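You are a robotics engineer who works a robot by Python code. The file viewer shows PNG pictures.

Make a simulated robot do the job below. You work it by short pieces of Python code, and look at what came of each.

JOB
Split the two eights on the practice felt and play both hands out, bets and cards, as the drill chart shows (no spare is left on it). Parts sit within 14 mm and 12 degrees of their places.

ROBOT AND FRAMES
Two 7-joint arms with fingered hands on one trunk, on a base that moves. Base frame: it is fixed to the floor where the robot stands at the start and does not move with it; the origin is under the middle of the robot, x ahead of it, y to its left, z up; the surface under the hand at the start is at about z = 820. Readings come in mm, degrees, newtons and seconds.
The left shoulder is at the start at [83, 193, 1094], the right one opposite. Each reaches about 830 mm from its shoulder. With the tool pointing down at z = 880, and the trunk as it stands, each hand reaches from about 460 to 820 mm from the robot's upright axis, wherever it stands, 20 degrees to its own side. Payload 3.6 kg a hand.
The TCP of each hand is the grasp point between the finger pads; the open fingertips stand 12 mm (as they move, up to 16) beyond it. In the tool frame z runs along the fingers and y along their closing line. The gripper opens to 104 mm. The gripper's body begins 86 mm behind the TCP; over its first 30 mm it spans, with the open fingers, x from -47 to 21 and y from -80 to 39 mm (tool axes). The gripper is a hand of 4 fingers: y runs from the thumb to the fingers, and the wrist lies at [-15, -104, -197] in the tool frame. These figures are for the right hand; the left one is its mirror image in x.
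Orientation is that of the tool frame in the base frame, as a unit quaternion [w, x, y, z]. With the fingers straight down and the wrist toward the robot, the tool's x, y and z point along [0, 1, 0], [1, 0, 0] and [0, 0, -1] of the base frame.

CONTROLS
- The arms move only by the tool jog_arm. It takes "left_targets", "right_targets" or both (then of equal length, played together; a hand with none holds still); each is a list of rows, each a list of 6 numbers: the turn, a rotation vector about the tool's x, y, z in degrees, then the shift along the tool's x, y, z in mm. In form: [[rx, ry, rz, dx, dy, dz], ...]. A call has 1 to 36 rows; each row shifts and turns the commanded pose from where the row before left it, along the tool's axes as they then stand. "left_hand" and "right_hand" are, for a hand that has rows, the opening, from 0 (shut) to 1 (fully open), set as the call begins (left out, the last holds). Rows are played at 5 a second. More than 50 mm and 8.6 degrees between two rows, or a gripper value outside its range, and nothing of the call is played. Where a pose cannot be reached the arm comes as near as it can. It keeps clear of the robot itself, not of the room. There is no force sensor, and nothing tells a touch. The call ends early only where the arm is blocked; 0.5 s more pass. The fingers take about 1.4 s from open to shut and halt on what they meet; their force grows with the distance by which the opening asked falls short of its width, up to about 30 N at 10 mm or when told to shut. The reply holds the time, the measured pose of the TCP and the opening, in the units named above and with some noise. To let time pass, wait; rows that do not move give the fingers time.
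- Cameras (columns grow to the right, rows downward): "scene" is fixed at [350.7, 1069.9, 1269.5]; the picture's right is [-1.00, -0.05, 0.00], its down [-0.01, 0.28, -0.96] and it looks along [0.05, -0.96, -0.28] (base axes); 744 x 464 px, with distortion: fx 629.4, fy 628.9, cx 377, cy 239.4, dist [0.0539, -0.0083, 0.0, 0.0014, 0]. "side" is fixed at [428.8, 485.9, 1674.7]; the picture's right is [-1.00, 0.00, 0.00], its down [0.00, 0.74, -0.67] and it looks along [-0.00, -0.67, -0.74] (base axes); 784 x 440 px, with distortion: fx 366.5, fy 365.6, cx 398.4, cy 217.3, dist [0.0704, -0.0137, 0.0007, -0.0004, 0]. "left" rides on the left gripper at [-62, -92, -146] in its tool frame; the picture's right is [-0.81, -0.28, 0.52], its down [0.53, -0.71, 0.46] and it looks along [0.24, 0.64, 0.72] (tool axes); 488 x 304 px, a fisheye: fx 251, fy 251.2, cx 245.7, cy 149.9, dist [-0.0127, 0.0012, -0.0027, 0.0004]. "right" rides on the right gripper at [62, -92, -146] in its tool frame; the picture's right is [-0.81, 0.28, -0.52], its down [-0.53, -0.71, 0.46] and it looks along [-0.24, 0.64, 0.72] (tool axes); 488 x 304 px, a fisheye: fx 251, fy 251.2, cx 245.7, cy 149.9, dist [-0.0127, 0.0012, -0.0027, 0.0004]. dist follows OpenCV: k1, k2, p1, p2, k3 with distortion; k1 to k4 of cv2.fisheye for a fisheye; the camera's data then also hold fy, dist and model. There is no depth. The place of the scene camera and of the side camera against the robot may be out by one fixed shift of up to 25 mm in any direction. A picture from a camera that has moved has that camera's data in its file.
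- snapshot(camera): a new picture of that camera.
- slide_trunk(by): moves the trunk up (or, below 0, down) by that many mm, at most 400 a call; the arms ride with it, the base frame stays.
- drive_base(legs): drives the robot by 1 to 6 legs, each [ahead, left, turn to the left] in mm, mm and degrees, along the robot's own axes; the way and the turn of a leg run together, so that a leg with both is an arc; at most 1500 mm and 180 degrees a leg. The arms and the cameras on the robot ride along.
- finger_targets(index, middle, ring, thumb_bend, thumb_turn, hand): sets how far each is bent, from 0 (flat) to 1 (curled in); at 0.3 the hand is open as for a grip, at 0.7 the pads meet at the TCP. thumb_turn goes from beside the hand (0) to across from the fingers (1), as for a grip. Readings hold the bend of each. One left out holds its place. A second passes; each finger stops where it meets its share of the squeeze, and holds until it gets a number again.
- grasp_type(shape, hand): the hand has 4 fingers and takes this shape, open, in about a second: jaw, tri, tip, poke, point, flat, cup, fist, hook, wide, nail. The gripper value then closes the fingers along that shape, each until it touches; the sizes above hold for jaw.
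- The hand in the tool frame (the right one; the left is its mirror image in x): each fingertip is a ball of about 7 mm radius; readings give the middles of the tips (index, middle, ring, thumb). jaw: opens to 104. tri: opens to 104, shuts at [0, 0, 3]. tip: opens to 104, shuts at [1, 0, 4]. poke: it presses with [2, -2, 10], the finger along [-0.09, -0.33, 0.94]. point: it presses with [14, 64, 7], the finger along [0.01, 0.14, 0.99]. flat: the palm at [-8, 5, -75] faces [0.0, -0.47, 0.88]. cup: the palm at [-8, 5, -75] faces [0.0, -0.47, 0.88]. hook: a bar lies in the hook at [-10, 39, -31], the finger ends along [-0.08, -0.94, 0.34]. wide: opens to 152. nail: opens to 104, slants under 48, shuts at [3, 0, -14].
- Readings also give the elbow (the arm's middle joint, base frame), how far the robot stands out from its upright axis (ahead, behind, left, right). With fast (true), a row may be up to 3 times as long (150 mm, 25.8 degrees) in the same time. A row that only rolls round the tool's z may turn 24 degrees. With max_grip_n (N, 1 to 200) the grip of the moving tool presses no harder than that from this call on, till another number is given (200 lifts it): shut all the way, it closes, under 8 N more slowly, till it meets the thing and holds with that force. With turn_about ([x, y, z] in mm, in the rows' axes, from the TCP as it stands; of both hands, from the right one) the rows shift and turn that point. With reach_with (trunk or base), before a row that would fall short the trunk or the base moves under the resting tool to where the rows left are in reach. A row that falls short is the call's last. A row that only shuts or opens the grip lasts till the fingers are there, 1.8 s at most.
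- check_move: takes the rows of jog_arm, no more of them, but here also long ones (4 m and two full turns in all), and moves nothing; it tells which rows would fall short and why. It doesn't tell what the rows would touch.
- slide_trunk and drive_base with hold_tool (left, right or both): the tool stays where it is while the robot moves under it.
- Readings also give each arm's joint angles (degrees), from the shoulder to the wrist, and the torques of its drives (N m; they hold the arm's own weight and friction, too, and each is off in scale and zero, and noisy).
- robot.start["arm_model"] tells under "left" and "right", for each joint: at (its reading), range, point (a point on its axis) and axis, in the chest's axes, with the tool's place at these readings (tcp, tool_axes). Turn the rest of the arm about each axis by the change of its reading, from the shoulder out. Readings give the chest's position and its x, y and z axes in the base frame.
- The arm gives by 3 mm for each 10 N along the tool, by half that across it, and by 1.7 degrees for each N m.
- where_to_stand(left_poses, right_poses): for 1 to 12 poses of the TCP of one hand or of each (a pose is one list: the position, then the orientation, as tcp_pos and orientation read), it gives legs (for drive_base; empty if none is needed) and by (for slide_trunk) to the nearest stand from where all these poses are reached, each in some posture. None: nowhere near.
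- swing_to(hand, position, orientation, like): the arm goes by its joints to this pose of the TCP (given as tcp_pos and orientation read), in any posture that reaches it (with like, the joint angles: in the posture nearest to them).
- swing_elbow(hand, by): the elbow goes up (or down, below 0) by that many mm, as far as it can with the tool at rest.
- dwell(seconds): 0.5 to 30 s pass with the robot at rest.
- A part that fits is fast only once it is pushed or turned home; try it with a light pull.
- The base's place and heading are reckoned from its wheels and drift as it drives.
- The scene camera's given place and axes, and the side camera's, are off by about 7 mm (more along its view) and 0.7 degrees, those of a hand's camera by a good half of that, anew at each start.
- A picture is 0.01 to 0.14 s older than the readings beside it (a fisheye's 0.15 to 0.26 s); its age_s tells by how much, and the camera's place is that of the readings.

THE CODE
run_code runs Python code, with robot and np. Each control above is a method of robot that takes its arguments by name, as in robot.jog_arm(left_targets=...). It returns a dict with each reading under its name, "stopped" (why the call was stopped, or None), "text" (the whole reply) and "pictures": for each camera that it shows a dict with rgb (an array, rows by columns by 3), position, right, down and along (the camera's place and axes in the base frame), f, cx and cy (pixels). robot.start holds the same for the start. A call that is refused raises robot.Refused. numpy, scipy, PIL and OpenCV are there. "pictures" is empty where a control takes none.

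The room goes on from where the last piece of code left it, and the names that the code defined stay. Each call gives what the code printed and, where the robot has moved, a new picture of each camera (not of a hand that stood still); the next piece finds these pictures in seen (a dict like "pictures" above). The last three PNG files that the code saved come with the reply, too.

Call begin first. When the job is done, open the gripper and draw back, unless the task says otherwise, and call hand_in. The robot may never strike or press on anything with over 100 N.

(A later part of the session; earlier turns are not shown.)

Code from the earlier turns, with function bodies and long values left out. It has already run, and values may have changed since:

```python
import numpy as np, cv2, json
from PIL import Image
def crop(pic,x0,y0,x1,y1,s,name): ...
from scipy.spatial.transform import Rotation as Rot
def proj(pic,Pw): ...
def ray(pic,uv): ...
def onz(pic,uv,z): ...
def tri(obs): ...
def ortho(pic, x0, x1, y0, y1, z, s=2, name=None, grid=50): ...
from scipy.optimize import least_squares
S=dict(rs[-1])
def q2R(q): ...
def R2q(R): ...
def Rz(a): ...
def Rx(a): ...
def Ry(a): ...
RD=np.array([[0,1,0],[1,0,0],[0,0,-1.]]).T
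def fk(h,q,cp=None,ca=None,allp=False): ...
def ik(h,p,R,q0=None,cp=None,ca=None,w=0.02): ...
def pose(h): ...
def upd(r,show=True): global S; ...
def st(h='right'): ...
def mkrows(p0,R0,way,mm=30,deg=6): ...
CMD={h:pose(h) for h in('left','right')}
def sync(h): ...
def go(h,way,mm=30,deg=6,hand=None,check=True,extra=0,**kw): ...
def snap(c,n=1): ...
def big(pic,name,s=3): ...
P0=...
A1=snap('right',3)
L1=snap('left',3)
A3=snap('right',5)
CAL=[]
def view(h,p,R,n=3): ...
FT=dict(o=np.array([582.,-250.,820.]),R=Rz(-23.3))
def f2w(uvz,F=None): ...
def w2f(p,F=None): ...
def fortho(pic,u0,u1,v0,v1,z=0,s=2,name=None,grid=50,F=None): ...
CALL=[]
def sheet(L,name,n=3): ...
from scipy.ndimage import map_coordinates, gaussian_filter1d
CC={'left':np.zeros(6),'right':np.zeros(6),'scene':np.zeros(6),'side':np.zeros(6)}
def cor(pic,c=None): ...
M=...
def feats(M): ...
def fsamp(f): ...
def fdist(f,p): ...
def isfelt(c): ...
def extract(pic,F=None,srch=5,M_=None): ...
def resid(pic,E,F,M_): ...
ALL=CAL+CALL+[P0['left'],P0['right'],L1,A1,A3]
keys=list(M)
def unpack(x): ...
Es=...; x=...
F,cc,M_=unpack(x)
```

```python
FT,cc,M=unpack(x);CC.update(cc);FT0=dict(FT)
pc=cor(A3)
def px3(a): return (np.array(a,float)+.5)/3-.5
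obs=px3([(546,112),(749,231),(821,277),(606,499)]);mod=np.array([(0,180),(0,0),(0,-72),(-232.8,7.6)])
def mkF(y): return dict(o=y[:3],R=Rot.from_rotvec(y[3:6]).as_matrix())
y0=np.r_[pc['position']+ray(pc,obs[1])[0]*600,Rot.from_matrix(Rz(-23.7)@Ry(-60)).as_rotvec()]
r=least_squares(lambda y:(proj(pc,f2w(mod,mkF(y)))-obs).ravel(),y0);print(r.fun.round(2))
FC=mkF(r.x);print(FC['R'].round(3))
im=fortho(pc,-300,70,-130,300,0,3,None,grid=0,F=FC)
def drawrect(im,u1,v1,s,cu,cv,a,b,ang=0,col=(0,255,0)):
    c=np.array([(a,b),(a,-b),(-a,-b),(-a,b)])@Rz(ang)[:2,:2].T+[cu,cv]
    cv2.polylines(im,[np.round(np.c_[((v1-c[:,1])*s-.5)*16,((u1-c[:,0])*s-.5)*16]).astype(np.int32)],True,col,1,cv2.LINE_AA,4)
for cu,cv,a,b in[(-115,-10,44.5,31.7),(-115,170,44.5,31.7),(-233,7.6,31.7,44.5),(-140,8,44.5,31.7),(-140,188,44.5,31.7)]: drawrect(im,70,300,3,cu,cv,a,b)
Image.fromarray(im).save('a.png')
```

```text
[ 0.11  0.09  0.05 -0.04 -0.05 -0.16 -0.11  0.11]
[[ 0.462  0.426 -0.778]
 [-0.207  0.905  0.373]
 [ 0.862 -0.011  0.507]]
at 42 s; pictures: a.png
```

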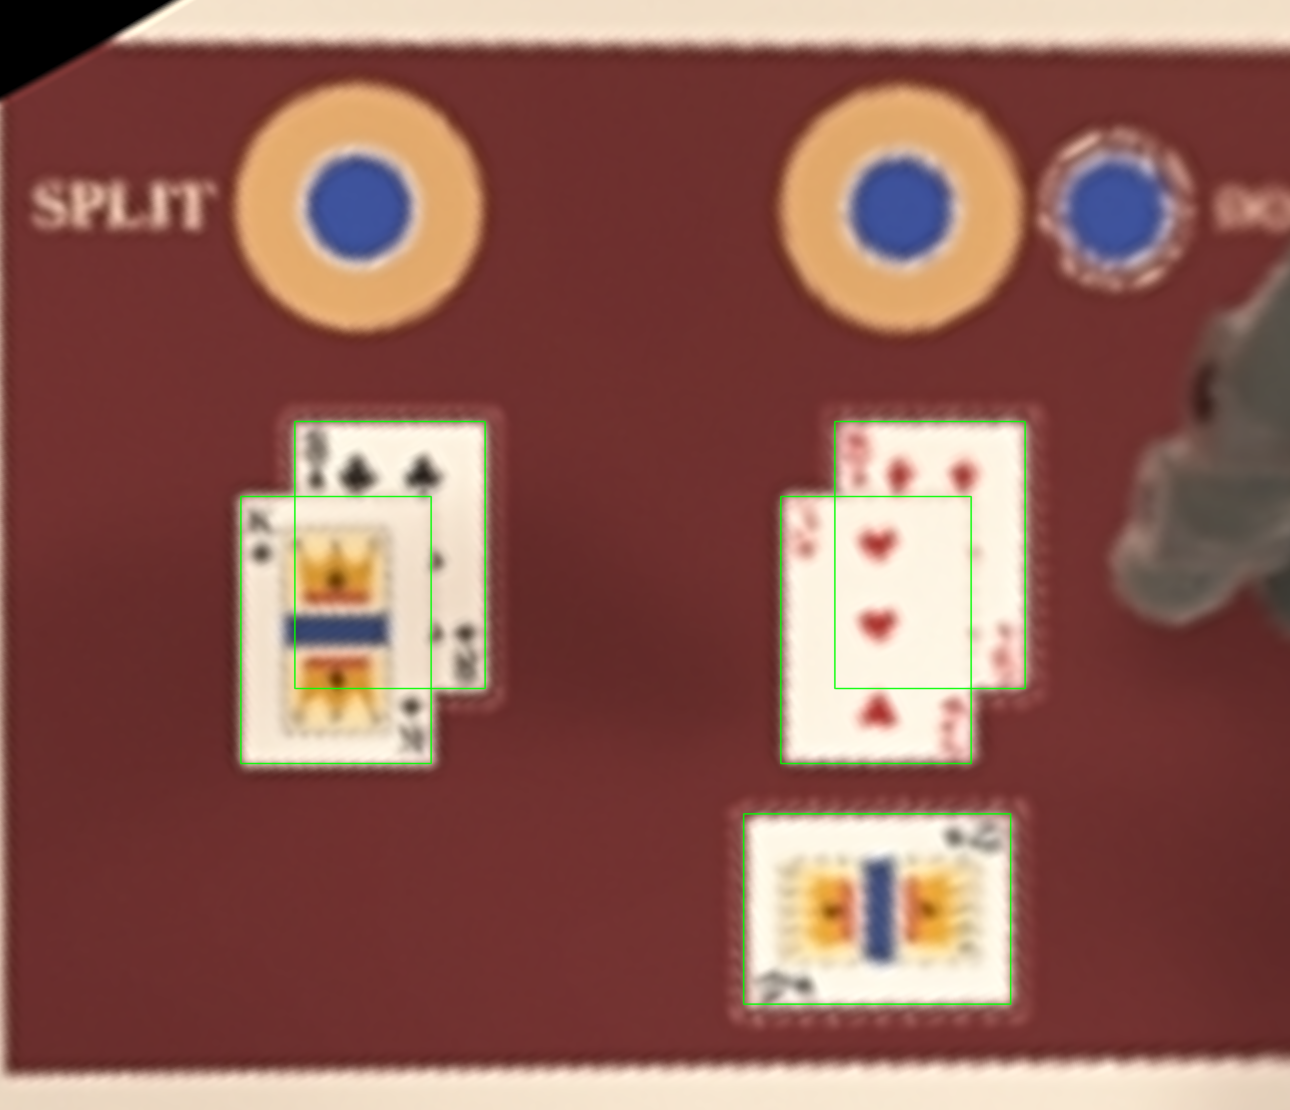

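```python
TG={'8d':(-115,-10,0),'8c':(-115,170,0),'3':(-140,8,0),'K':(-140,188,0),'Q':(-233,7.6,90),'c1':(0,180),'c2':(0,-72)}
X,e=tri([(cor(P0['right']),px3((1038,812))),(cor(A1),px3((735,369))),(cor(CAL[-1]),(343,275))]);print('chip top',X,w2f(X),e)
for nm,o in [('K tl',[(cor(P0['right']),px3((468,690))),(cor(A1),px3((32,514)))]),('K tr',[(cor(P0['right']),px3((574,815))),(cor(A1),px3((158,562)))]),('6 tl',[(cor(P0['right']),px3((612,851))),(cor(A1),px3((210,585)))])]:
    X,e=tri(o);print(nm,X.round(1),w2f(X).round(1),e)
go('left',([430,330,1010],Rz(10)@RD))
print('base in felt',w2f([-2.5,.5,0]))
def chest_for(bu,bv,hd=0):
    o=f2w([bu,bv,0]);o[2]=0;Rb=Rz(-23.7+hd)
    C0=np.array(robot.start['chest axes']).T
    return o+Rb@np.array([67.7,-.9,1105]),(Rb@C0).T
for bu,bv in[(-600,-60),(-570,-60),(-570,-120),(-540,-60)]:
    cp,ca=chest_for(bu,bv);print(bu,bv)
    for t,yw in[((45,-605,8),-35),((0,180,5),35),((0,-72,5),10)]:
        q,e=ik('right',f2w(t),FT['R']@Rz(yw)@RD,[-30,90,80,100,70,-70,40],cp,ca);print('  ',t,q,e,w2f(fk('right',q,cp,ca,True)[2][3]).round())
```

```text
chip top [ 371.72852251 -817.26066323  828.40789135] [  42.93617573 -600.96361232    5.67038016] [array([-0. ,  0.1]), array([ 0.1, -0.2]), array([-0.2,  0.1])]
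K tl [ 262.3 -388.   909.1] [-229.8 -252.    86.6] [array([-0.4,  0.3]), array([ 0.1, -0.5])]
K tr [ 236.1 -445.5  915.3] [-230.7 -315.1   92.8] [array([ 0.3, -0.3]), array([-0.1,  0.4])]
6 tl [ 228.2 -466.2  911.3] [-229.6 -337.2   88.8] [array([-0.5,  0.4]), array([ 0.1, -0.7])]
left err [-1.4  1.5 -1.2] [ 0.1  0.1 -0.2] open 103.8 q [129.9, 88.9, -72.0, 132.2, 77.5, -85.8, 52.1]
base in felt [-628.63685583   -2.10864697 -822.21941782]
-600 -60
   (45, -605, 8) [-58.  121.5  76.3  54.4  73.9 -47.5  41.8] 0.0 [-328. -505.  261.]
   (0, 180, 5) [-65.  146.   80.6 107.7  32.1 -25.5  71.7] 192.8 [-244. -404.  229.]
   (0, -72, 5) [-65.  146.   86.4 102.6  46.  -60.   70.3] 28.6 [-243. -404.  232.]
-570 -60
   (45, -605, 8) [-55.1 114.6  73.3  65.8  69.8 -48.1  47.6] 0.0 [-330. -526.  268.]
   (0, 180, 5) [-65.  146.   80.2 110.5  31.9 -27.2  73.1] 184.4 [-214. -404.  228.]
   (0, -72, 5) [-65.  146.   86.2 107.7  45.  -65.2  73.7] 20.5 [-213. -404.  231.]
-570 -120
   (45, -605, 8) [-53.7 114.7  72.6  77.7  61.6 -53.7  61.2] 0.0 [-330. -586.  272.]
   (0, 180, 5) [-65.  146.   79.9 111.7  26.9 -24.6  78.8] 234.4 [-214. -464.  228.]
   (0, -72, 5) [-65.  146.   84.3 109.5  41.5 -56.7  78.9] 58.3 [-214. -464.  230.]
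-540 -60
   (45, -605, 8) [-52.6 108.4  71.   75.   66.2 -49.1  51.6] 0.0 [-330. -541.  272.]
   (0, 180, 5) [-65.  146.   79.8 113.3  31.5 -28.9  74.7] 177.2 [-184. -404.  228.]
   (0, -72, 5) [-65.  146.   85.8 113.1  43.9 -70.1  77.6] 14.3 [-184. -404.  231.]
at 45 s; pictures: scene, left, side
```

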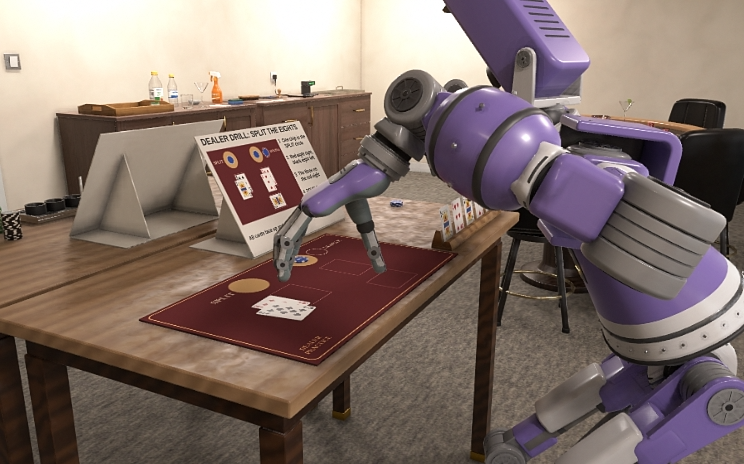

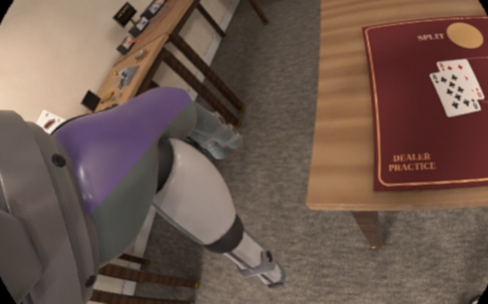

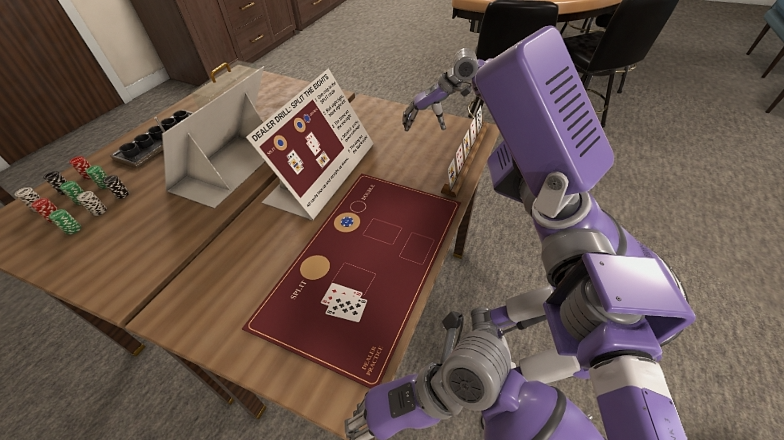

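```python
print(fk('right',[130.6,14,-63.2,108.8,66.7,-115.2,82.7]))
def clear(h,q,cp=None,ca=None):
    p,R,pts,_=fk(h,q,cp,ca,True); return w2f(pts[3]).round(), w2f(pts[5]).round()
for bu,bv in[(-600,-60),(-570,-60),(-570,-120),(-628,-2)]:
    cp,ca=chest_for(bu,bv);print(bu,bv)
    for t,R in[((45,-605,8),Rz(-35)),((0,180,5),Rz(35)),((0,-72,5),Rz(10)),((-232,-283,80),Ry(12)),((-232,-453,80),Ry(12)),((-232,-538,80),Ry(12)),((-127,8,48),Ry(50)),((-127,188,48),Ry(50)),((-233,-5,48),Rz(90)@Ry(50)),((-233,-5,48),Rz(-90)@Ry(50)),((-150,8,48),Rz(180)@Ry(50))]:
        q,e=ik('right',f2w(t),FT['R']@R@RD,[125,50,-75,100,70,-70,40],cp,ca);print('  ',t,q,e,clear('right',q,cp,ca))
```

```text
(array([ 473.22532464,   32.34860061, 1078.84490856]), array([[ 3.94149328e-04,  1.00000442e+00,  1.17251737e-03],
       [ 9.99999688e-01, -3.90541615e-04, -8.01949937e-04],
       [-7.54188178e-04,  1.17279082e-03, -1.00000417e+00]]))
-600 -60
   (45, -605, 8) [110.2  58.7 -81.1  54.4  63.6 -53.6  38.7] 0.0 (array([-332., -505.,  235.]), array([ -49., -557.,  205.]))
   (0, 180, 5) [112.9 -16.3 -87.8  47.7  58.7 -55.6  36. ] 0.0 (array([-228., -138.,  222.]), array([-77., 108., 203.]))
   (0, -72, 5) [110.3  26.  -85.8  95.6  45.5 -71.9  64.8] 0.0 (array([-229., -364.,  209.]), array([-100., -105.,  202.]))
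   (-232, -283, 80) [120.5  77.3 -80.6 143.   75.4 -84.9  65.7] 11.6 (array([-419., -552.,  272.]), array([-275., -302.,  298.]))
   (-232, -453, 80) [120.5 104.6 -83.1 129.5  82.4 -70.5  26.5] 0.0 (array([-566., -563.,  277.]), array([-293., -468.,  294.]))
   (-232, -538, 80) [122.4 107.6 -85.2 114.7  88.7 -69.    7.7] 0.0 (array([-582., -560.,  275.]), array([-293., -553.,  295.]))
   (-127, 8, 48) [116.5   4.1 -82.5  66.8  92.9 -99.8  63.3] 0.0 (array([-204., -247.,  240.]), array([-43.,  -7., 255.]))
   (-127, 188, 48) [121.2 -22.  -90.   39.1  99.  -86.9  63.1] 32.7 (array([-237., -110.,  263.]), array([-73., 128., 258.]))
   (-233, -5, 48) [ 121.8   -2.6  -92.    95.6   90.6 -101.1    8.5] 0.0 (array([-205., -210.,  264.]), array([-218.,   79.,  255.]))
   (-233, -5, 48) [ 169.     5.7 -138.9  127.6  123.3  -22.6  171. ] 2.9 (array([-283., -266.,  481.]), array([-244.,  -89.,  255.]))
   (-150, 8, 48) [128.4   6.8 -98.1 109.4  79.9 -84.1 -76.4] 0.0 (array([-203., -262.,  297.]), array([-234.,   23.,  255.]))
-570 -60
   (45, -605, 8) [109.5  65.9 -82.3  65.8  62.  -54.4  44. ] 0.0 (array([-335., -527.,  239.]), array([ -49., -557.,  205.]))
   (0, 180, 5) [112.7 -12.5 -89.   59.6  54.6 -59.3  44.7] 0.0 (array([-192., -158.,  219.]), array([-77., 107., 202.]))
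   (0, -72, 5) [109.4  28.1 -85.8 103.2  43.6 -75.5  68.9] 0.0 (array([-204., -375.,  206.]), array([-100., -105.,  202.]))
   (-232, -283, 80) [121.2  79.  -80.3 143.   81.3 -85.7  63.5] 29.3 (array([-398., -554.,  274.]), array([-247., -309.,  302.]))
   (-232, -453, 80) [121.5 110.7 -83.7 134.   83.4 -70.3  25. ] 0.0 (array([-568., -556.,  277.]), array([-293., -468.,  295.]))
   (-232, -538, 80) [123.8 113.2 -86.1 118.7  89.4 -69.4   6. ] 0.0 (array([-582., -552.,  272.]), array([-293., -553.,  294.]))
   (-127, 8, 48) [116.8   7.4 -84.2  76.8  95.1 -98.   70.1] 0.0 (array([-174., -265.,  241.]), array([-43.,  -7., 255.]))
   (-127, 188, 48) [120.9 -22.  -90.   43.5  99.4 -88.6  66.9] 22.9 (array([-207., -110.,  262.]), array([-61., 140., 256.]))
   (-233, -5, 48) [ 122.2   -3.2  -92.4  101.    92.  -100.5   14.5] 0.0 (array([-176., -207.,  266.]), array([-218.,   79.,  255.]))
   (-233, -5, 48) [ 169.     6.2 -137.5  130.6  124.2  -22.4  171. ] 12.4 (array([-253., -268.,  481.]), array([-229.,  -90.,  254.]))
   (-150, 8, 48) [129.2   5.8 -98.4 114.5  80.1 -84.6 -70.3] 0.0 (array([-174., -256.,  301.]), array([-234.,   23.,  255.]))
-570 -120
   (45, -605, 8) [109.6  65.9 -83.   77.7  55.4 -60.1  56.5] 0.0 (array([-335., -587.,  239.]), array([ -49., -557.,  206.]))
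   (0, 180, 5) [112.4 -22.  -90.   47.2  55.2 -53.8  43.4] 13.1 (array([-212., -170.,  221.]), array([-84.,  89., 197.]))
   (0, -72, 5) [110.4  17.8 -87.1  96.5  43.  -77.5  72.2] 0.0 (array([-187., -381.,  206.]), array([-100., -105.,  202.]))
   (-232, -283, 80) [125.2  61.5 -84.2 143.   80.3 -91.9  80.4] 32.0 (array([-311., -574.,  281.]), array([-242., -294.,  304.]))
   (-232, -453, 80) [120.5 104.9 -82.  142.8  79.  -73.3  40.1] 0.0 (array([-538., -623.,  278.]), array([-293., -468.,  295.]))
   (-232, -538, 80) [122.1 112.  -84.4 129.9  85.3 -69.7  19.1] 0.0 (array([-575., -614.,  276.]), array([-293., -553.,  295.]))
   (-127, 8, 48) [116.1  -4.1 -82.6  64.6  92.6 -99.   69.3] 0.0 (array([-178., -262.,  238.]), array([-43.,  -7., 254.]))
   (-127, 188, 48) [120.5 -22.  -90.   48.3  98.3 -79.3  73.2] 55.3 (array([-207., -170.,  260.]), array([-83.,  92., 254.]))
   (-233, -5, 48) [ 121.   -14.1  -91.4   87.1   90.7 -101.7   11.5] 0.0 (array([-190., -209.,  261.]), array([-218.,   79.,  255.]))
   (-233, -5, 48) [ 169.    -4.4 -132.8  122.9  133.   -21.9  171. ] 10.5 (array([-256., -268.,  481.]), array([-232.,  -90.,  254.]))
   (-150, 8, 48) [128.   -4.9 -97.1 102.8  80.8 -85.6 -71.5] 0.0 (array([-178., -258.,  295.]), array([-234.,   23.,  255.]))
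-628 -2
   (45, -605, 8) [112.8  41.1 -72.5  11.3  73.6 -45.5   6.8] 9.1 (array([-292., -380.,  235.]), array([ -60., -549.,  202.]))
   (0, 180, 5) [112.8  -6.8 -86.7  54.2  60.4 -55.1  32.2] 0.0 (array([-242., -130.,  219.]), array([-77., 108., 202.]))
   (0, -72, 5) [110.4  32.5 -84.8  92.4  49.2 -66.   56.4] 0.0 (array([-271., -339.,  213.]), array([-100., -105.,  202.]))
   (-232, -283, 80) [119.1  86.3 -80.6 137.8  74.1 -78.5  53. ] 0.0 (array([-494., -505.,  273.]), array([-293., -298.,  295.]))
   (-232, -453, 80) [120.7 101.9 -83.7 115.4  86.1 -69.2  14.5] 0.0 (array([-579., -507.,  276.]), array([-293., -468.,  295.]))
   (-232, -538, 80) [122.3 101.7 -85.3  98.3  92.2 -69.   -3.6] 0.0 (array([-578., -507.,  274.]), array([-293., -553.,  295.]))
   (-127, 8, 48) [ 116.6   10.7  -82.1   66.    92.3 -101.    56. ] 0.0 (array([-233., -225.,  241.]), array([-43.,  -7., 255.]))
   (-127, 188, 48) [121.3 -22.  -89.8  28.9  98.3 -92.9  52.2] 16.4 (array([-265.,  -52.,  264.]), array([-61., 153., 258.]))
   (-233, -5, 48) [ 122.4    8.   -92.5  101.3   89.7 -100.6    3.4] 0.0 (array([-230., -210.,  267.]), array([-218.,   79.,  255.]))
   (-233, -5, 48) [ 161.9   24.2 -136.8  128.3  108.8  -35.7  171. ] 0.1 (array([-302., -305.,  439.]), array([-248.,  -89.,  255.]))
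   (-150, 8, 48) [128.5  17.8 -98.8 113.3  79.  -82.8 -83.3] 0.0 (array([-239., -264.,  297.]), array([-234.,   23.,  255.]))
at 45 s; pictures: none, as the robot has not moved
```

```python
go('right',([330,-480,1060],Rz(-15)@Ry(-10)@RD))
q0=np.array(S['right_joint angles']);pT,RT=np.array([380,-450,1050.]),Rz(-20)@Ry(-10)@RD
q1,e=ik('right',pT,RT,[125,90,-80,120,70,-80,30]);print(q1,e)
for a in np.linspace(0,1,9):
    q=q0+(q1-q0)*a;p,R,pts,_=fk('right',q,allp=True);print(w2f(p).round(),R[:,2].round(2),w2f(pts[3]).round(),w2f(pts[5]).round())
```

```text
right err [ 1.5  0.4 -1.2] [ 0.1 -0.2 -0.2] open 103.8 q [-26.0, 63.2, 102.6, 127.0, 84.1, -87.3, 22.1]
[136.  109.7 -70.4 130.2  77.4 -80.8  39. ] 0.0
[-128. -307.  236.] [ 0.17 -0.04 -0.98] [-448. -452.  219.] [-262. -343.  412.]
[-103. -241.  228.] [ 0.2   0.05 -0.98] [-396. -441.  204.] [-229. -308.  400.]
[ -90. -183.  236.] [ 0.21  0.06 -0.98] [-352. -428.  214.] [-210. -265.  406.]
[ -86. -147.  248.] [ 0.21  0.   -0.98] [-325. -420.  241.] [-205. -226.  420.]
[ -83. -138.  259.] [ 0.2  -0.08 -0.98] [-319. -418.  273.] [-209. -203.  433.]
[ -82. -155.  267.] [ 0.19 -0.16 -0.97] [-333. -424.  300.] [-215. -201.  441.]
[ -83. -190.  267.] [ 0.17 -0.2  -0.97] [-361. -435.  310.] [-221. -218.  441.]
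[ -88. -232.  255.] [ 0.16 -0.17 -0.97] [-395. -447.  299.] [-228. -250.  429.]
[ -97. -261.  227.] [ 0.16 -0.06 -0.98] [-423. -454.  265.] [-233. -285.  404.]
at 46 s; pictures: scene, right, side
```

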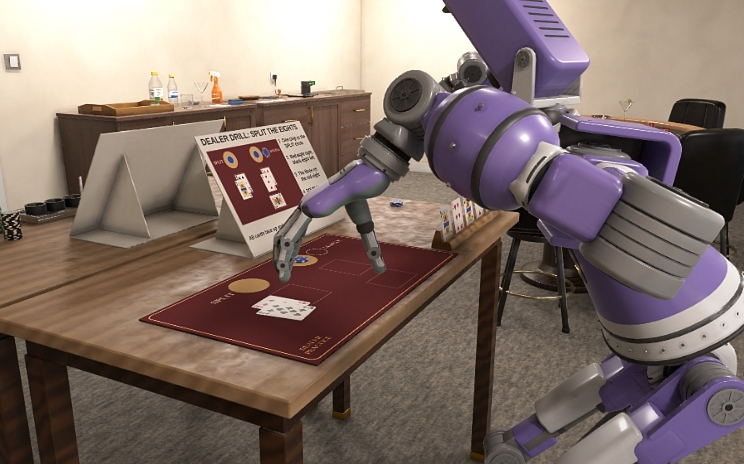

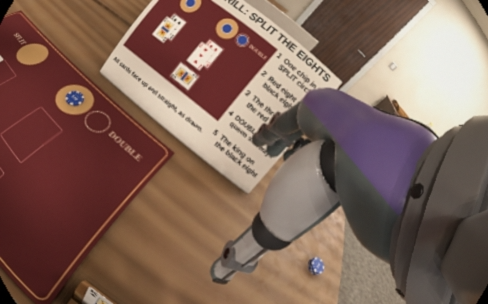

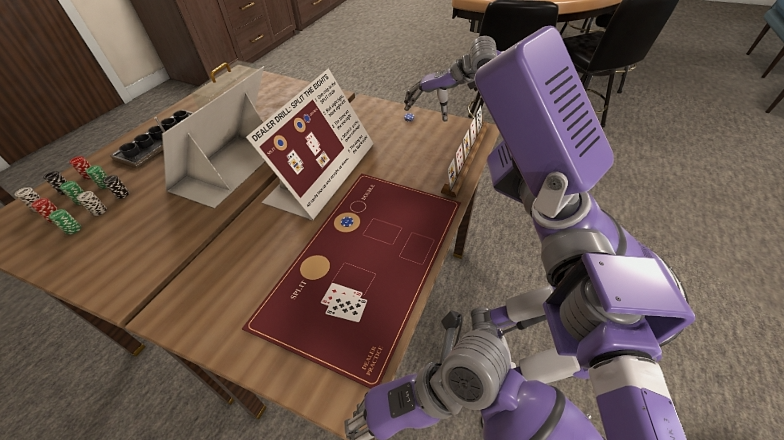

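```python
r=upd(robot.swing_to(hand='right',position=pT.tolist(),orientation=R2q(RT),like=[float(a) for a in q1]));st();sync('right')
def drive_to(bu,bv,hd=0,**kw):
    x0,y0,h0=S['robot x, y, heading'];t=f2w([bu,bv,0]);yaw=np.degrees(np.arctan2(FT['R'][1,0],FT['R'][0,0]))+hd
    legs=[]
    if abs(yaw-h0)>1: legs.append([0,0,float(yaw-h0)]);h0=yaw
    d=Rz(-h0)@np.array([t[0]-x0,t[1]-y0,0]);legs.append([float(d[0]),float(d[1]),0])
    r=upd(robot.drive_base(legs=legs,**kw));print(legs,S['robot x, y, heading']);sync('left');sync('right');return r
r=drive_to(-585,-50);print(r['text'])
```

```text
right t 51.0 p [ 380.3 -450.4 1050.7] z [ 0.165 -0.059 -0.984] y [ 0.924 -0.34   0.176] open 103.8 q [128.3, 110.3, -63.3, 129.8, 78.9, -78.6, 39.8] elb [-0.0, -492.4, 1097.3]
[[0, 0, -23.700727492267205], [43.43703758058474, -47.40384909167154, 0]] [19.3, -62.6, -24.3]
time_s: 53.7
left_tcp_pos: [546.5, 64.6, 1009.7]
left_orientation: [-0.001, 0.788, 0.616, 0.0]
left_opening: 103.8
left_shape: jaw
left_bend: [0.3, 0.3, 0.3, 0.3, 0.97]
left_fingertips: [[-7.0, 58.4, 2.7], [11.0, 59.3, 3.8], [27.9, 59.8, -0.1], [0.2, -59.3, 1.8]]
left_joint angles: [132.4, 88.4, -73.0, 131.9, 78.1, -87.1, 52.4]
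left_joint torques: [5.34, -1.18, 7.29, -1.74, -0.35, 0.49, 0.14]
left_elbow: [334.0, 352.2, 1103.7]
right_tcp_pos: [180.0, -628.0, 1049.7]
right_orientation: [0.081, 0.918, 0.386, 0.034]
right_opening: 103.8
right_shape: jaw
right_bend: [0.3, 0.3, 0.3, 0.3, 0.97]
right_fingertips: [[7.0, 58.8, 3.2], [-11.2, 58.6, 4.0], [-28.3, 59.2, 0.6], [-0.3, -58.0, 1.7]]
right_joint angles: [128.2, 110.3, -63.3, 129.8, 78.9, -78.6, 39.8]
right_joint torques: [1.48, -1.26, 7.06, -2.43, -0.26, 0.64, -0.08]
right_elbow: [-188.0, -510.5, 1094.8]
trunk travel left (down, up): [-321.0, 215.0]
robot x, y, heading: [19.3, -62.6, -24.3]
stands out: [503.0, 280.0, 570.0, 561.0]
chest position: [79.7, -88.2, 1100.8]
chest axes: [[0.7627, -0.3437, -0.5478], [0.411, 0.9116, 0.0004], [0.4993, -0.2255, 0.8366]]
at 54 s; pictures: scene, right, left, side
```

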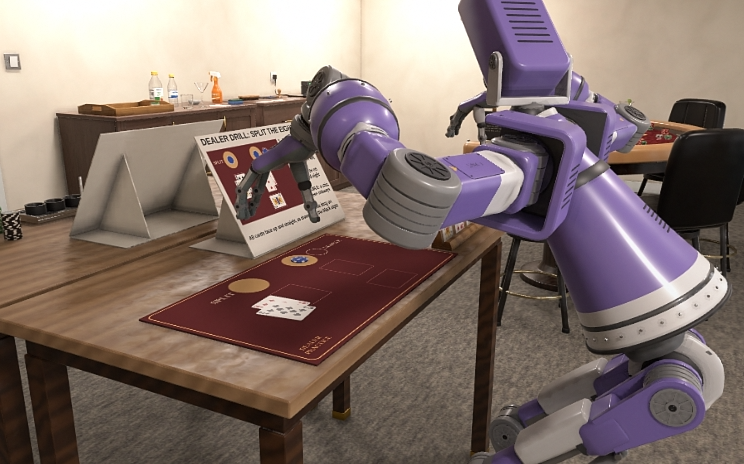

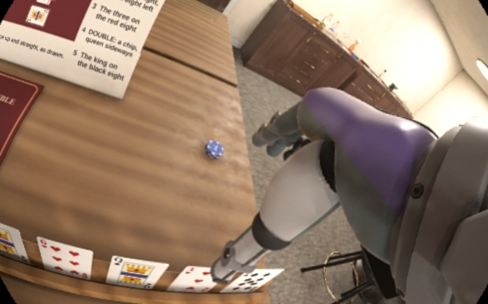

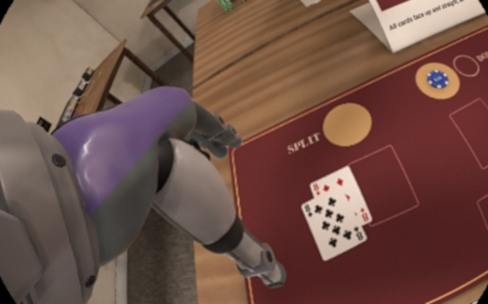

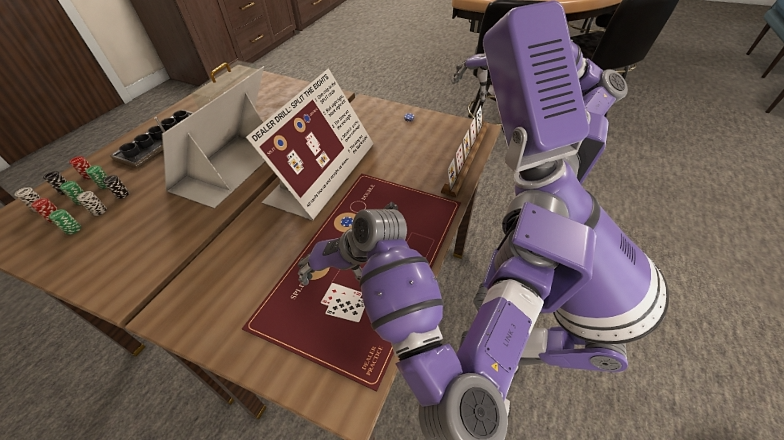

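```python
def locate(pics,F0=None,full=False,srchs=(9,4,2.5),verbose=True):
    if isinstance(pics,dict): pics=[pics]
    F0=F0 or FT;pics=[cor(p) for p in pics];y=np.zeros(6)
    def mk(y): return dict(o=F0['o']+F0['R']@y[:3],R=F0['R']@Rz(y[3])@Rx(y[4])@Ry(y[5]))
    for s in srchs:
        Es=[extract(p,mk(y),s) for p in pics]
        w=np.array([.02,.02,.3,.05,1,1]) if full else np.array([.02,.02,.5,.05,300,300])
        r=least_squares(lambda y:np.concatenate([resid(p,E,mk(y),M) for p,E in zip(pics,Es)]+[y*w]),y,loss='soft_l1',f_scale=.4);y=r.x
    if verbose: print('locate: shift',y.round(2),'n',[len(E) for E in Es],'med',np.median(abs(r.fun)).round(2))
    return mk(y)
pl=snap('left',3);FT=locate(pl)
def fp(h='right'):
    p,R=pose(h);return w2f(p),FT['R'].T@R
def FP(p,R=np.eye(3)): return (f2w(p),FT['R']@R@RD)
r=upd(robot.grasp_type(shape='tip',hand='right'));print(S['right_opening'],S['right_bend'],S['right_fingertips'])
go('right',FP((10,-560,130),Rz(-25)))
for o in(0.6,0.5,0.4,0.3,0.15,0.0,0.55):
    upd(robot.jog_arm(right_targets=[[0]*6],right_hand=o));print(o,S['right_opening'],S['right_bend'],S['right_fingertips'])
B1=snap('right',3);big(B1,'a.png')
```

```text
locate: shift [-0.06 -4.65 -0.45 -0.56  0.    0.  ] n [255] med 0.07
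97.7 [0.31, 0.9, 0.93, 0.3, 0.97] [[-0.5, 57.6, 2.1], [-8.9, -4.3, -42.2], [-25.2, -7.0, -52.6], [-0.3, -58.0, 1.7]]
right err [-0.2 -0.7  0.3] [-0.2  0.2  0.1] open 97.7 q [121.5, 71.5, -75.0, 78.2, 67.2, -70.9, 32.2]
0.6 64.3 [0.46, 0.93, 0.95, 0.44, 1.0] [[-0.5, 38.3, 4.0], [-8.8, -3.8, -46.9], [-24.2, -7.7, -56.5], [0.1, -39.3, 3.1]]
0.5 51.3 [0.5, 0.93, 0.95, 0.5, 1.0] [[-0.4, 33.7, 4.4], [-8.8, -3.8, -46.9], [-24.9, -7.1, -55.2], [-0.4, -34.1, 2.2]]
0.4 39.0 [0.55, 0.93, 0.95, 0.55, 1.0] [[0.8, 25.7, 3.8], [-9.2, -3.7, -48.6], [-25.2, -7.1, -54.8], [-0.6, -26.1, 2.5]]
0.3 29.9 [0.57, 0.93, 0.95, 0.58, 1.0] [[0.2, 22.3, 4.2], [-9.2, -4.2, -47.2], [-24.6, -6.4, -56.5], [-0.2, -23.5, 3.2]]
0.15 18.7 [0.7, 0.94, 0.96, 0.63, 1.0] [[1.9, 9.7, 2.0], [-8.9, -3.7, -48.6], [-24.6, -6.4, -56.5], [1.1, -11.4, 0.4]]
0.0 0.0 [0.7, 0.94, 0.96, 0.7, 1.0] [[2.6, 2.1, 3.8], [-9.6, -3.7, -49.6], [-25.1, -7.1, -56.7], [0.4, -6.2, 2.8]]
0.55 57.4 [0.47, 0.93, 0.95, 0.49, 1.0] [[0.0, 35.3, 5.0], [-9.4, -3.6, -47.3], [-25.0, -6.9, -55.7], [-1.0, -37.3, 2.8]]
at 65 s; pictures: scene, right, side, a.png
```

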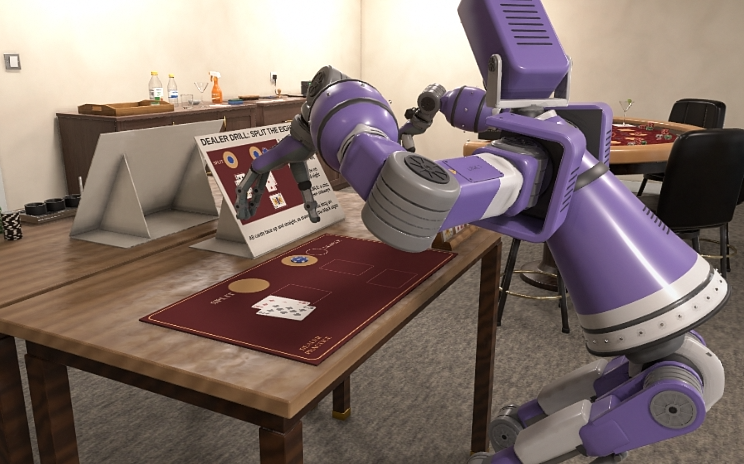

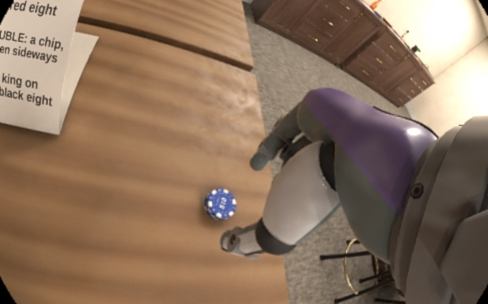

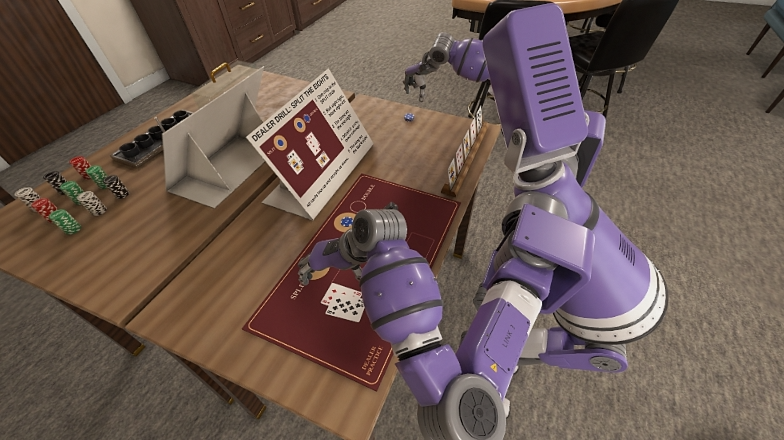

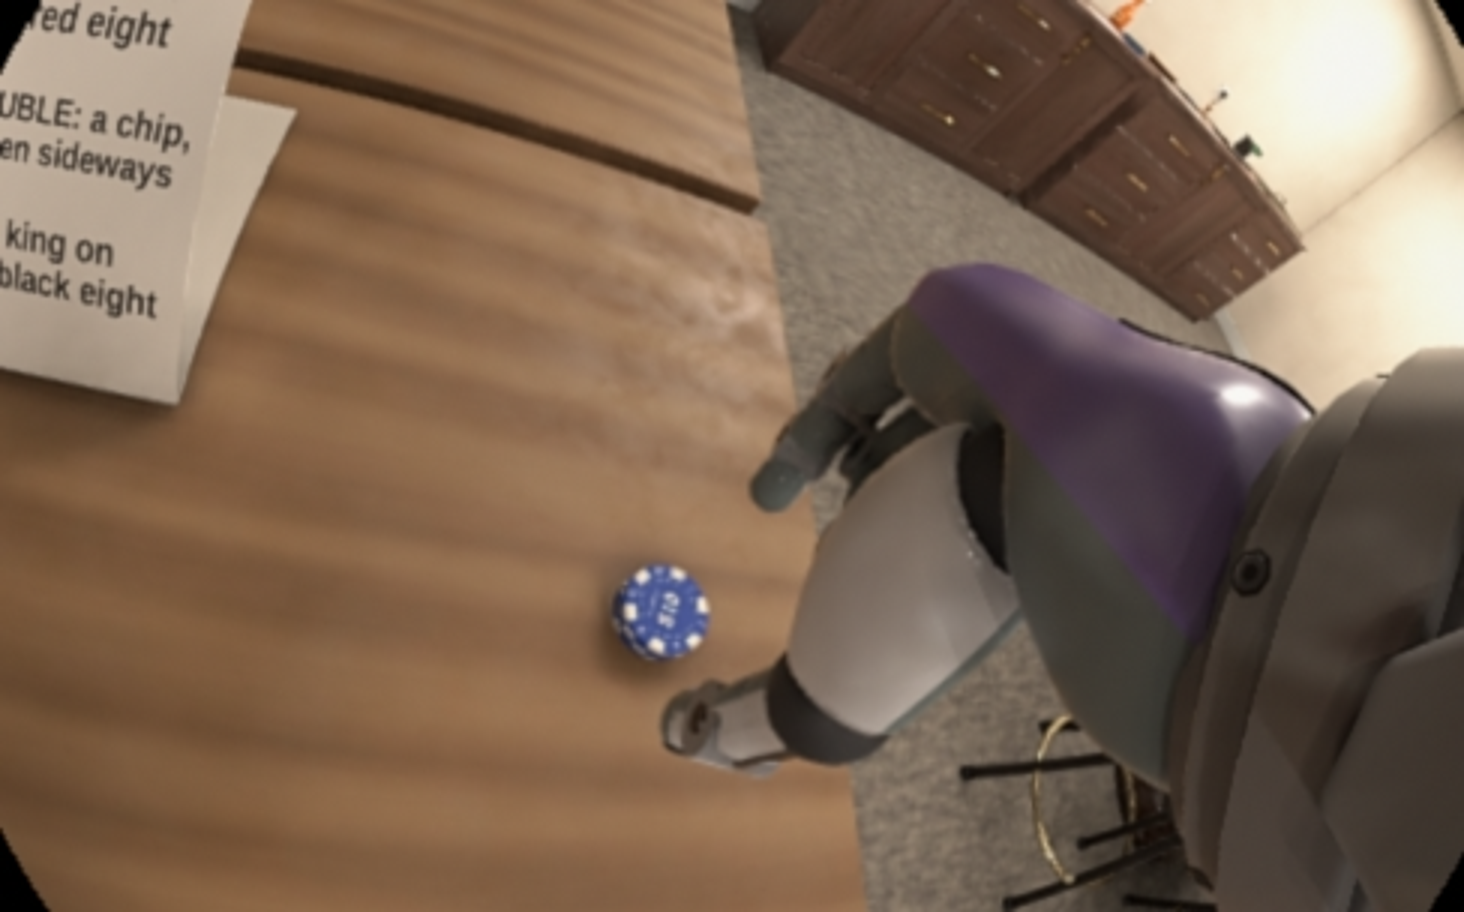

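```python
def zoom(pic,Pw,half,s,name=None):
    u,v=proj(cor(pic),Pw);x0,y0=int(u-half),int(v-half)
    im=cv2.warpAffine(pic['rgb'],np.array([[s,0,-x0*s+(s-1)/2],[0,s,-y0*s+(s-1)/2]],float),(2*half*s,2*half*s),flags=cv2.INTER_CUBIC)
    if name: Image.fromarray(im).save(name)
    return im,(x0,y0,s)
chip=onz(cor(B1),px3((662,610)),FT['o'][2]+7);print(w2f(chip))
B=[B1]
for yaw,tilt,off in[(-25,0,(5,10,60)),(-55,-30,(35,15,25))]:
    R=FT['R']@Rz(yaw)@Ry(tilt)@RD;p=chip-R@np.array(off);print(w2f(p))
    q,e=ik('right',p,R);print(q,e,clear('right',q))
    B.append(view('right',p,R,5))
sheet([zoom(b,chip,40,8)[0] for b in B[1:]],'a.png',2)
```

```text
[  45.38018761 -598.32939123    6.63614745]
[  34.20401843 -598.63474755   66.63614745]
[114.7  67.3 -76.3  64.3  69.7 -59.4  25. ] 0.0 (array([-352., -521.,  249.]), array([ -67., -568.,  264.]))
right err [ 1.5 -1.6 -1.8] [-0.1  0.1  0.1] open 57.1 q [112.9, 66.5, -75.7, 63.0, 69.5, -58.2, 24.5]
[   2.08918413 -597.52406875   20.78678254]
[ 95.   71.2 -78.6  93.3  10.2 -73.1  98.9] 0.0 (array([-386., -531.,  216.]), array([-119., -451.,  139.]))
right err [1.7 2.  7.4] [-0.1 -0.7  0.1] open 55.9 q [99.6, 71.9, -83.7, 94.0, 11.1, -72.8, 100.5]
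at 69 s; pictures: scene, right, side, a.png
```

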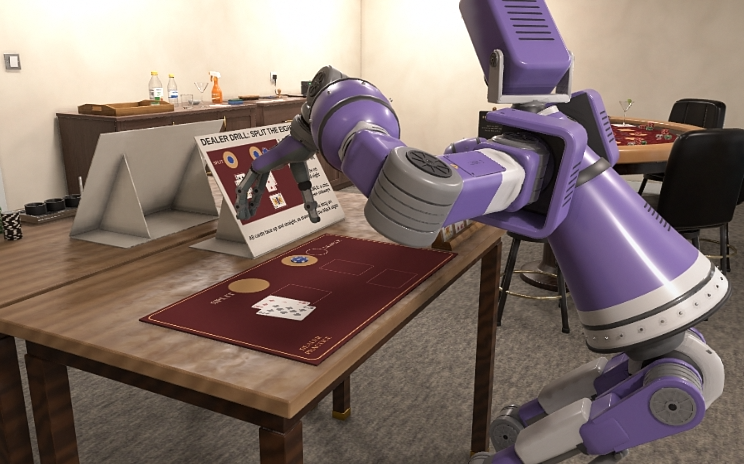

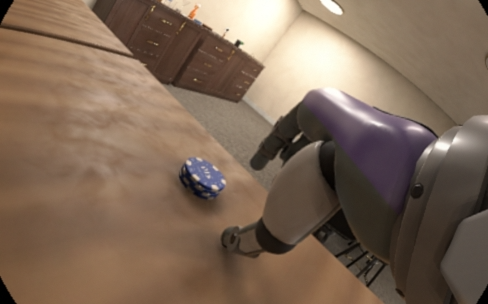

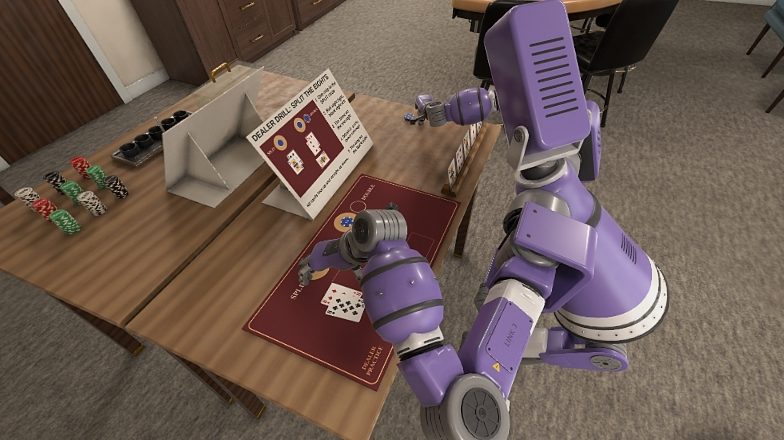

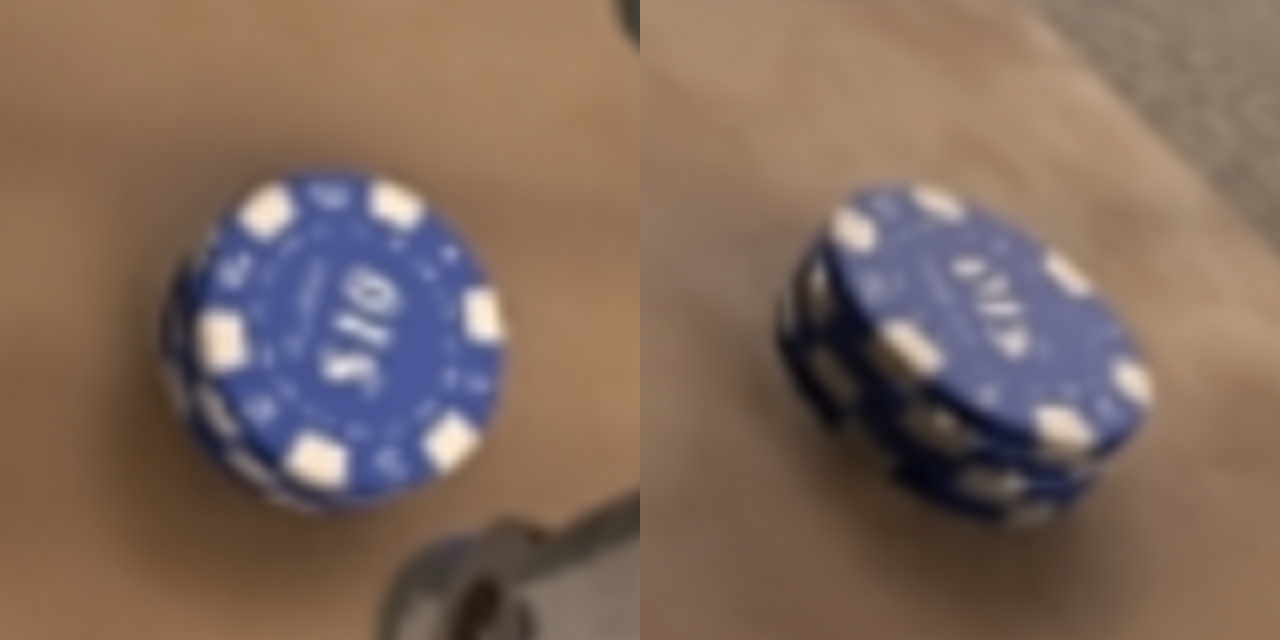

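```python
def tips(h='right'):
    p,R=pose(h);return w2f(np.array(S[h+'_fingertips'])@R.T+p)
print(tips().round(1),S['right_joint torques'],S['right_fingertips'])
_go=go
def go(h,way,zmin=10,**kw):
    if isinstance(way,tuple): way=[way]
    for p,R in way:
        z=w2f(np.array(S[h+'_fingertips'])@R.T+np.array(p))[:,2].min()-7
        if z<zmin: raise Exception('fingertip would be at %.1f'%z)
    return _go(h,way,**kw)
p,R=CMD['right'];go('right',(p+[0,0,25],R));print(tips().round(1),S['right_joint torques'],S['right_fingertips'])
upd(robot.dwell(seconds=.6));B.append(snap('right',5))
sheet([zoom(b,chip,30,11)[0] for b in B[2:]],'a.png',2)
```

```text
[[  21.8 -622.1   42. ]
 [ -20.6 -578.7   67.7]
 [ -37.5 -581.9   73.1]
 [ -13.  -572.1    8.8]] [7.08, 4.03, 5.23, -1.31, 0.45, -0.14, -0.28] [[0.0, 35.3, 5.0], [-9.4, -3.6, -47.3], [-25.0, -6.9, -55.7], [-0.1, -34.0, 3.2]]
right err [-0.3 -0.7  0.3] [ 0.  -0.3  0.1] open 62.4 q [101.0, 72.9, -82.1, 95.4, 12.9, -74.0, 97.3]
[[  21.1 -625.4   59.5]
 [ -21.2 -582.    85.2]
 [ -38.  -585.2   90.8]
 [ -16.7 -573.9   25.1]] [10.59, 3.93, 8.09, -0.67, -0.82, -0.12, -0.07] [[0.0, 35.3, 5.0], [-9.4, -3.6, -47.3], [-25.0, -6.9, -55.7], [-1.4, -37.2, 2.8]]
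at 70 s; pictures: scene, right, side, a.png
```

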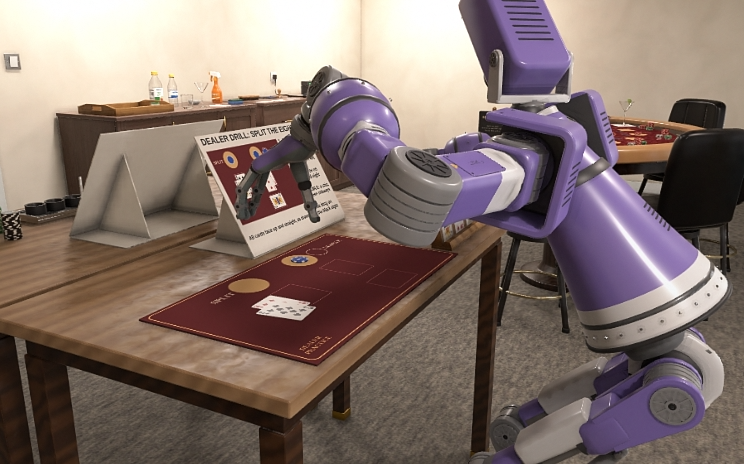

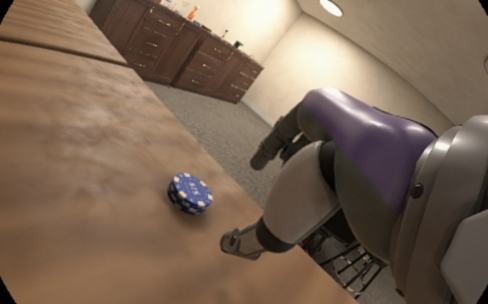

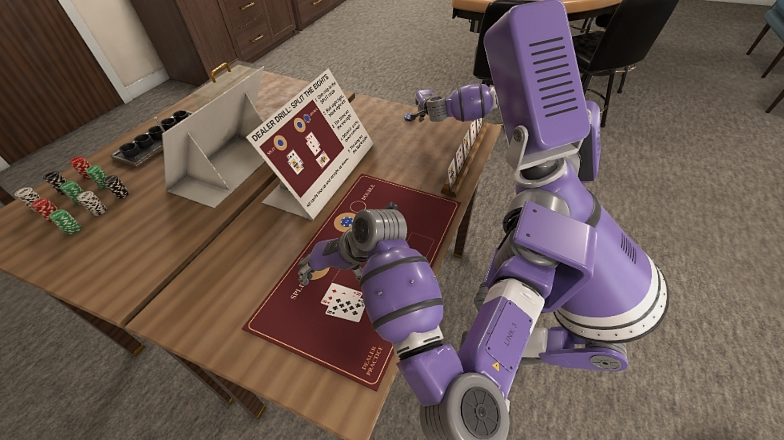

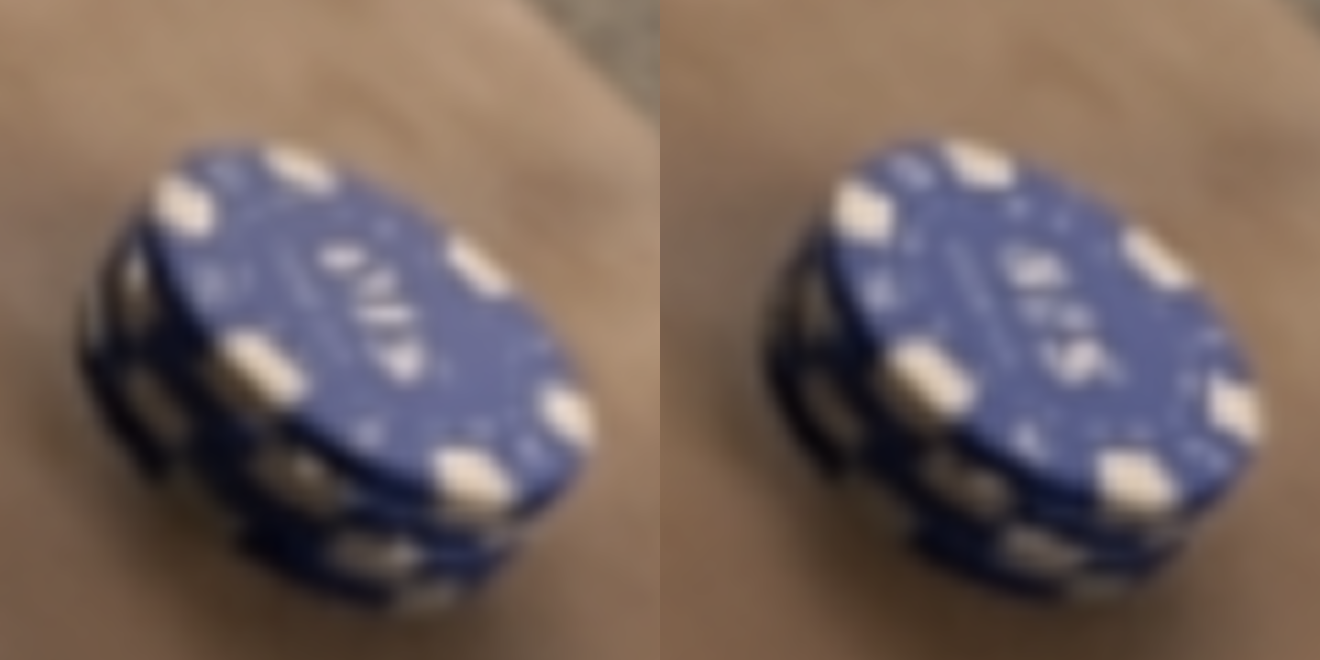

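```python
from scipy import ndimage as ndi
def chipspots(pic,c,rad=23):
    pc=cor(pic);s=6;u,v,z=w2f(c)
    im=fortho(pc,u-rad,u+rad,v-rad,v+rad,z,s,grid=0).astype(float)
    m=(im.min(2)>0.62*np.percentile(im.min(2),99)+0.38*np.percentile(im.min(2),60))
    lab,n=ndi.label(m);out=[]
    for i in range(1,n+1):
        yy,xx=np.nonzero(lab==i);a=len(yy)/s/s
        p=np.array([u+rad-(yy.mean()+.5)/s,v+rad-(xx.mean()+.5)/s,z])
        if 9<a<60 and 12<np.hypot(p[0]-u,p[1]-v)<22: out.append(proj(pc,f2w(p)))
    return np.array(out)
def chipfit(pics,c,r=None,z=None):
    obs=[chipspots(p,c) for p in pics];c0=w2f(c)
    a=np.concatenate([np.arctan2(*(w2f(onz(cor(p),o,c[2]))-c0)[:,1::-1].T) for p,o in zip(pics,obs)]);ph=np.angle(np.exp(6j*a).mean())/6
    def fun(y):
        t=y[3]+np.arange(6)*np.pi/3;Pm=f2w(y[:3]+y[4]*np.c_[np.cos(t),np.sin(t),0*t]);res=[]
        for p,o in zip(pics,obs):
            uv=proj(cor(p),Pm);k=np.argmin(np.linalg.norm(o[:,None]-uv[None],axis=2),1);res.append((o-uv[k]).ravel())
        if r: res.append([(y[4]-r)*100])
        if z is not None: res.append([(y[2]-z)*100])
        return np.concatenate(res)
    R_=least_squares(fun,np.r_[c0,ph,17],loss='soft_l1',f_scale=.3);return R_.x,[len(o) for o in obs],np.sqrt(np.mean(R_.fun**2)).round(2)
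c=chip+[0,0,2]
y,n,e=chipfit(B,c);print(y.round(2),n,e);c=f2w(y[:3])
y,n,e=chipfit(B,c);print(y.round(2),n,e);chip=f2w(y[:3])
for b in B: print(chipfit([b],chip,z=y[2]))
# the bet chip on the felt, for comparison
FTn=FT;FT=FT0;yb,n,e=chipfit([CAL[0],CAL[1],CAL[5],A3,CALL[3]],f2w([0,0,3.3]));print(yb.round(2),n,e);FT=FTn
```

```text
[ 4.4640e+01 -6.0018e+02  9.8400e+00 -3.5000e-01  1.6920e+01] [6, 6, 6, 6] 0.48
[ 4.4630e+01 -6.0018e+02  9.8500e+00 -3.5000e-01  1.6920e+01] [6, 6, 6, 6] 0.48
(array([ 4.52625411e+01, -5.99256082e+02,  9.84542905e+00, -3.46706633e-01,
        1.69531701e+01]), [6], np.float64(0.06))
(array([ 4.43544094e+01, -6.00331424e+02,  9.84542905e+00, -3.45755612e-01,
        1.70134927e+01]), [6], np.float64(0.05))
(array([ 4.43650481e+01, -5.99431361e+02,  9.84542905e+00, -3.47076297e-01,
        1.67861401e+01]), [6], np.float64(0.08))
(array([ 4.49379332e+01, -6.01414126e+02,  9.84542905e+00, -3.44813521e-01,
        1.68333916e+01]), [6], np.float64(0.07))
[-0.69  0.24  3.46 -0.52 16.99] [6, 6, 6, 6, 6] 0.48
at 70 s; pictures: none, as the robot has not moved
```

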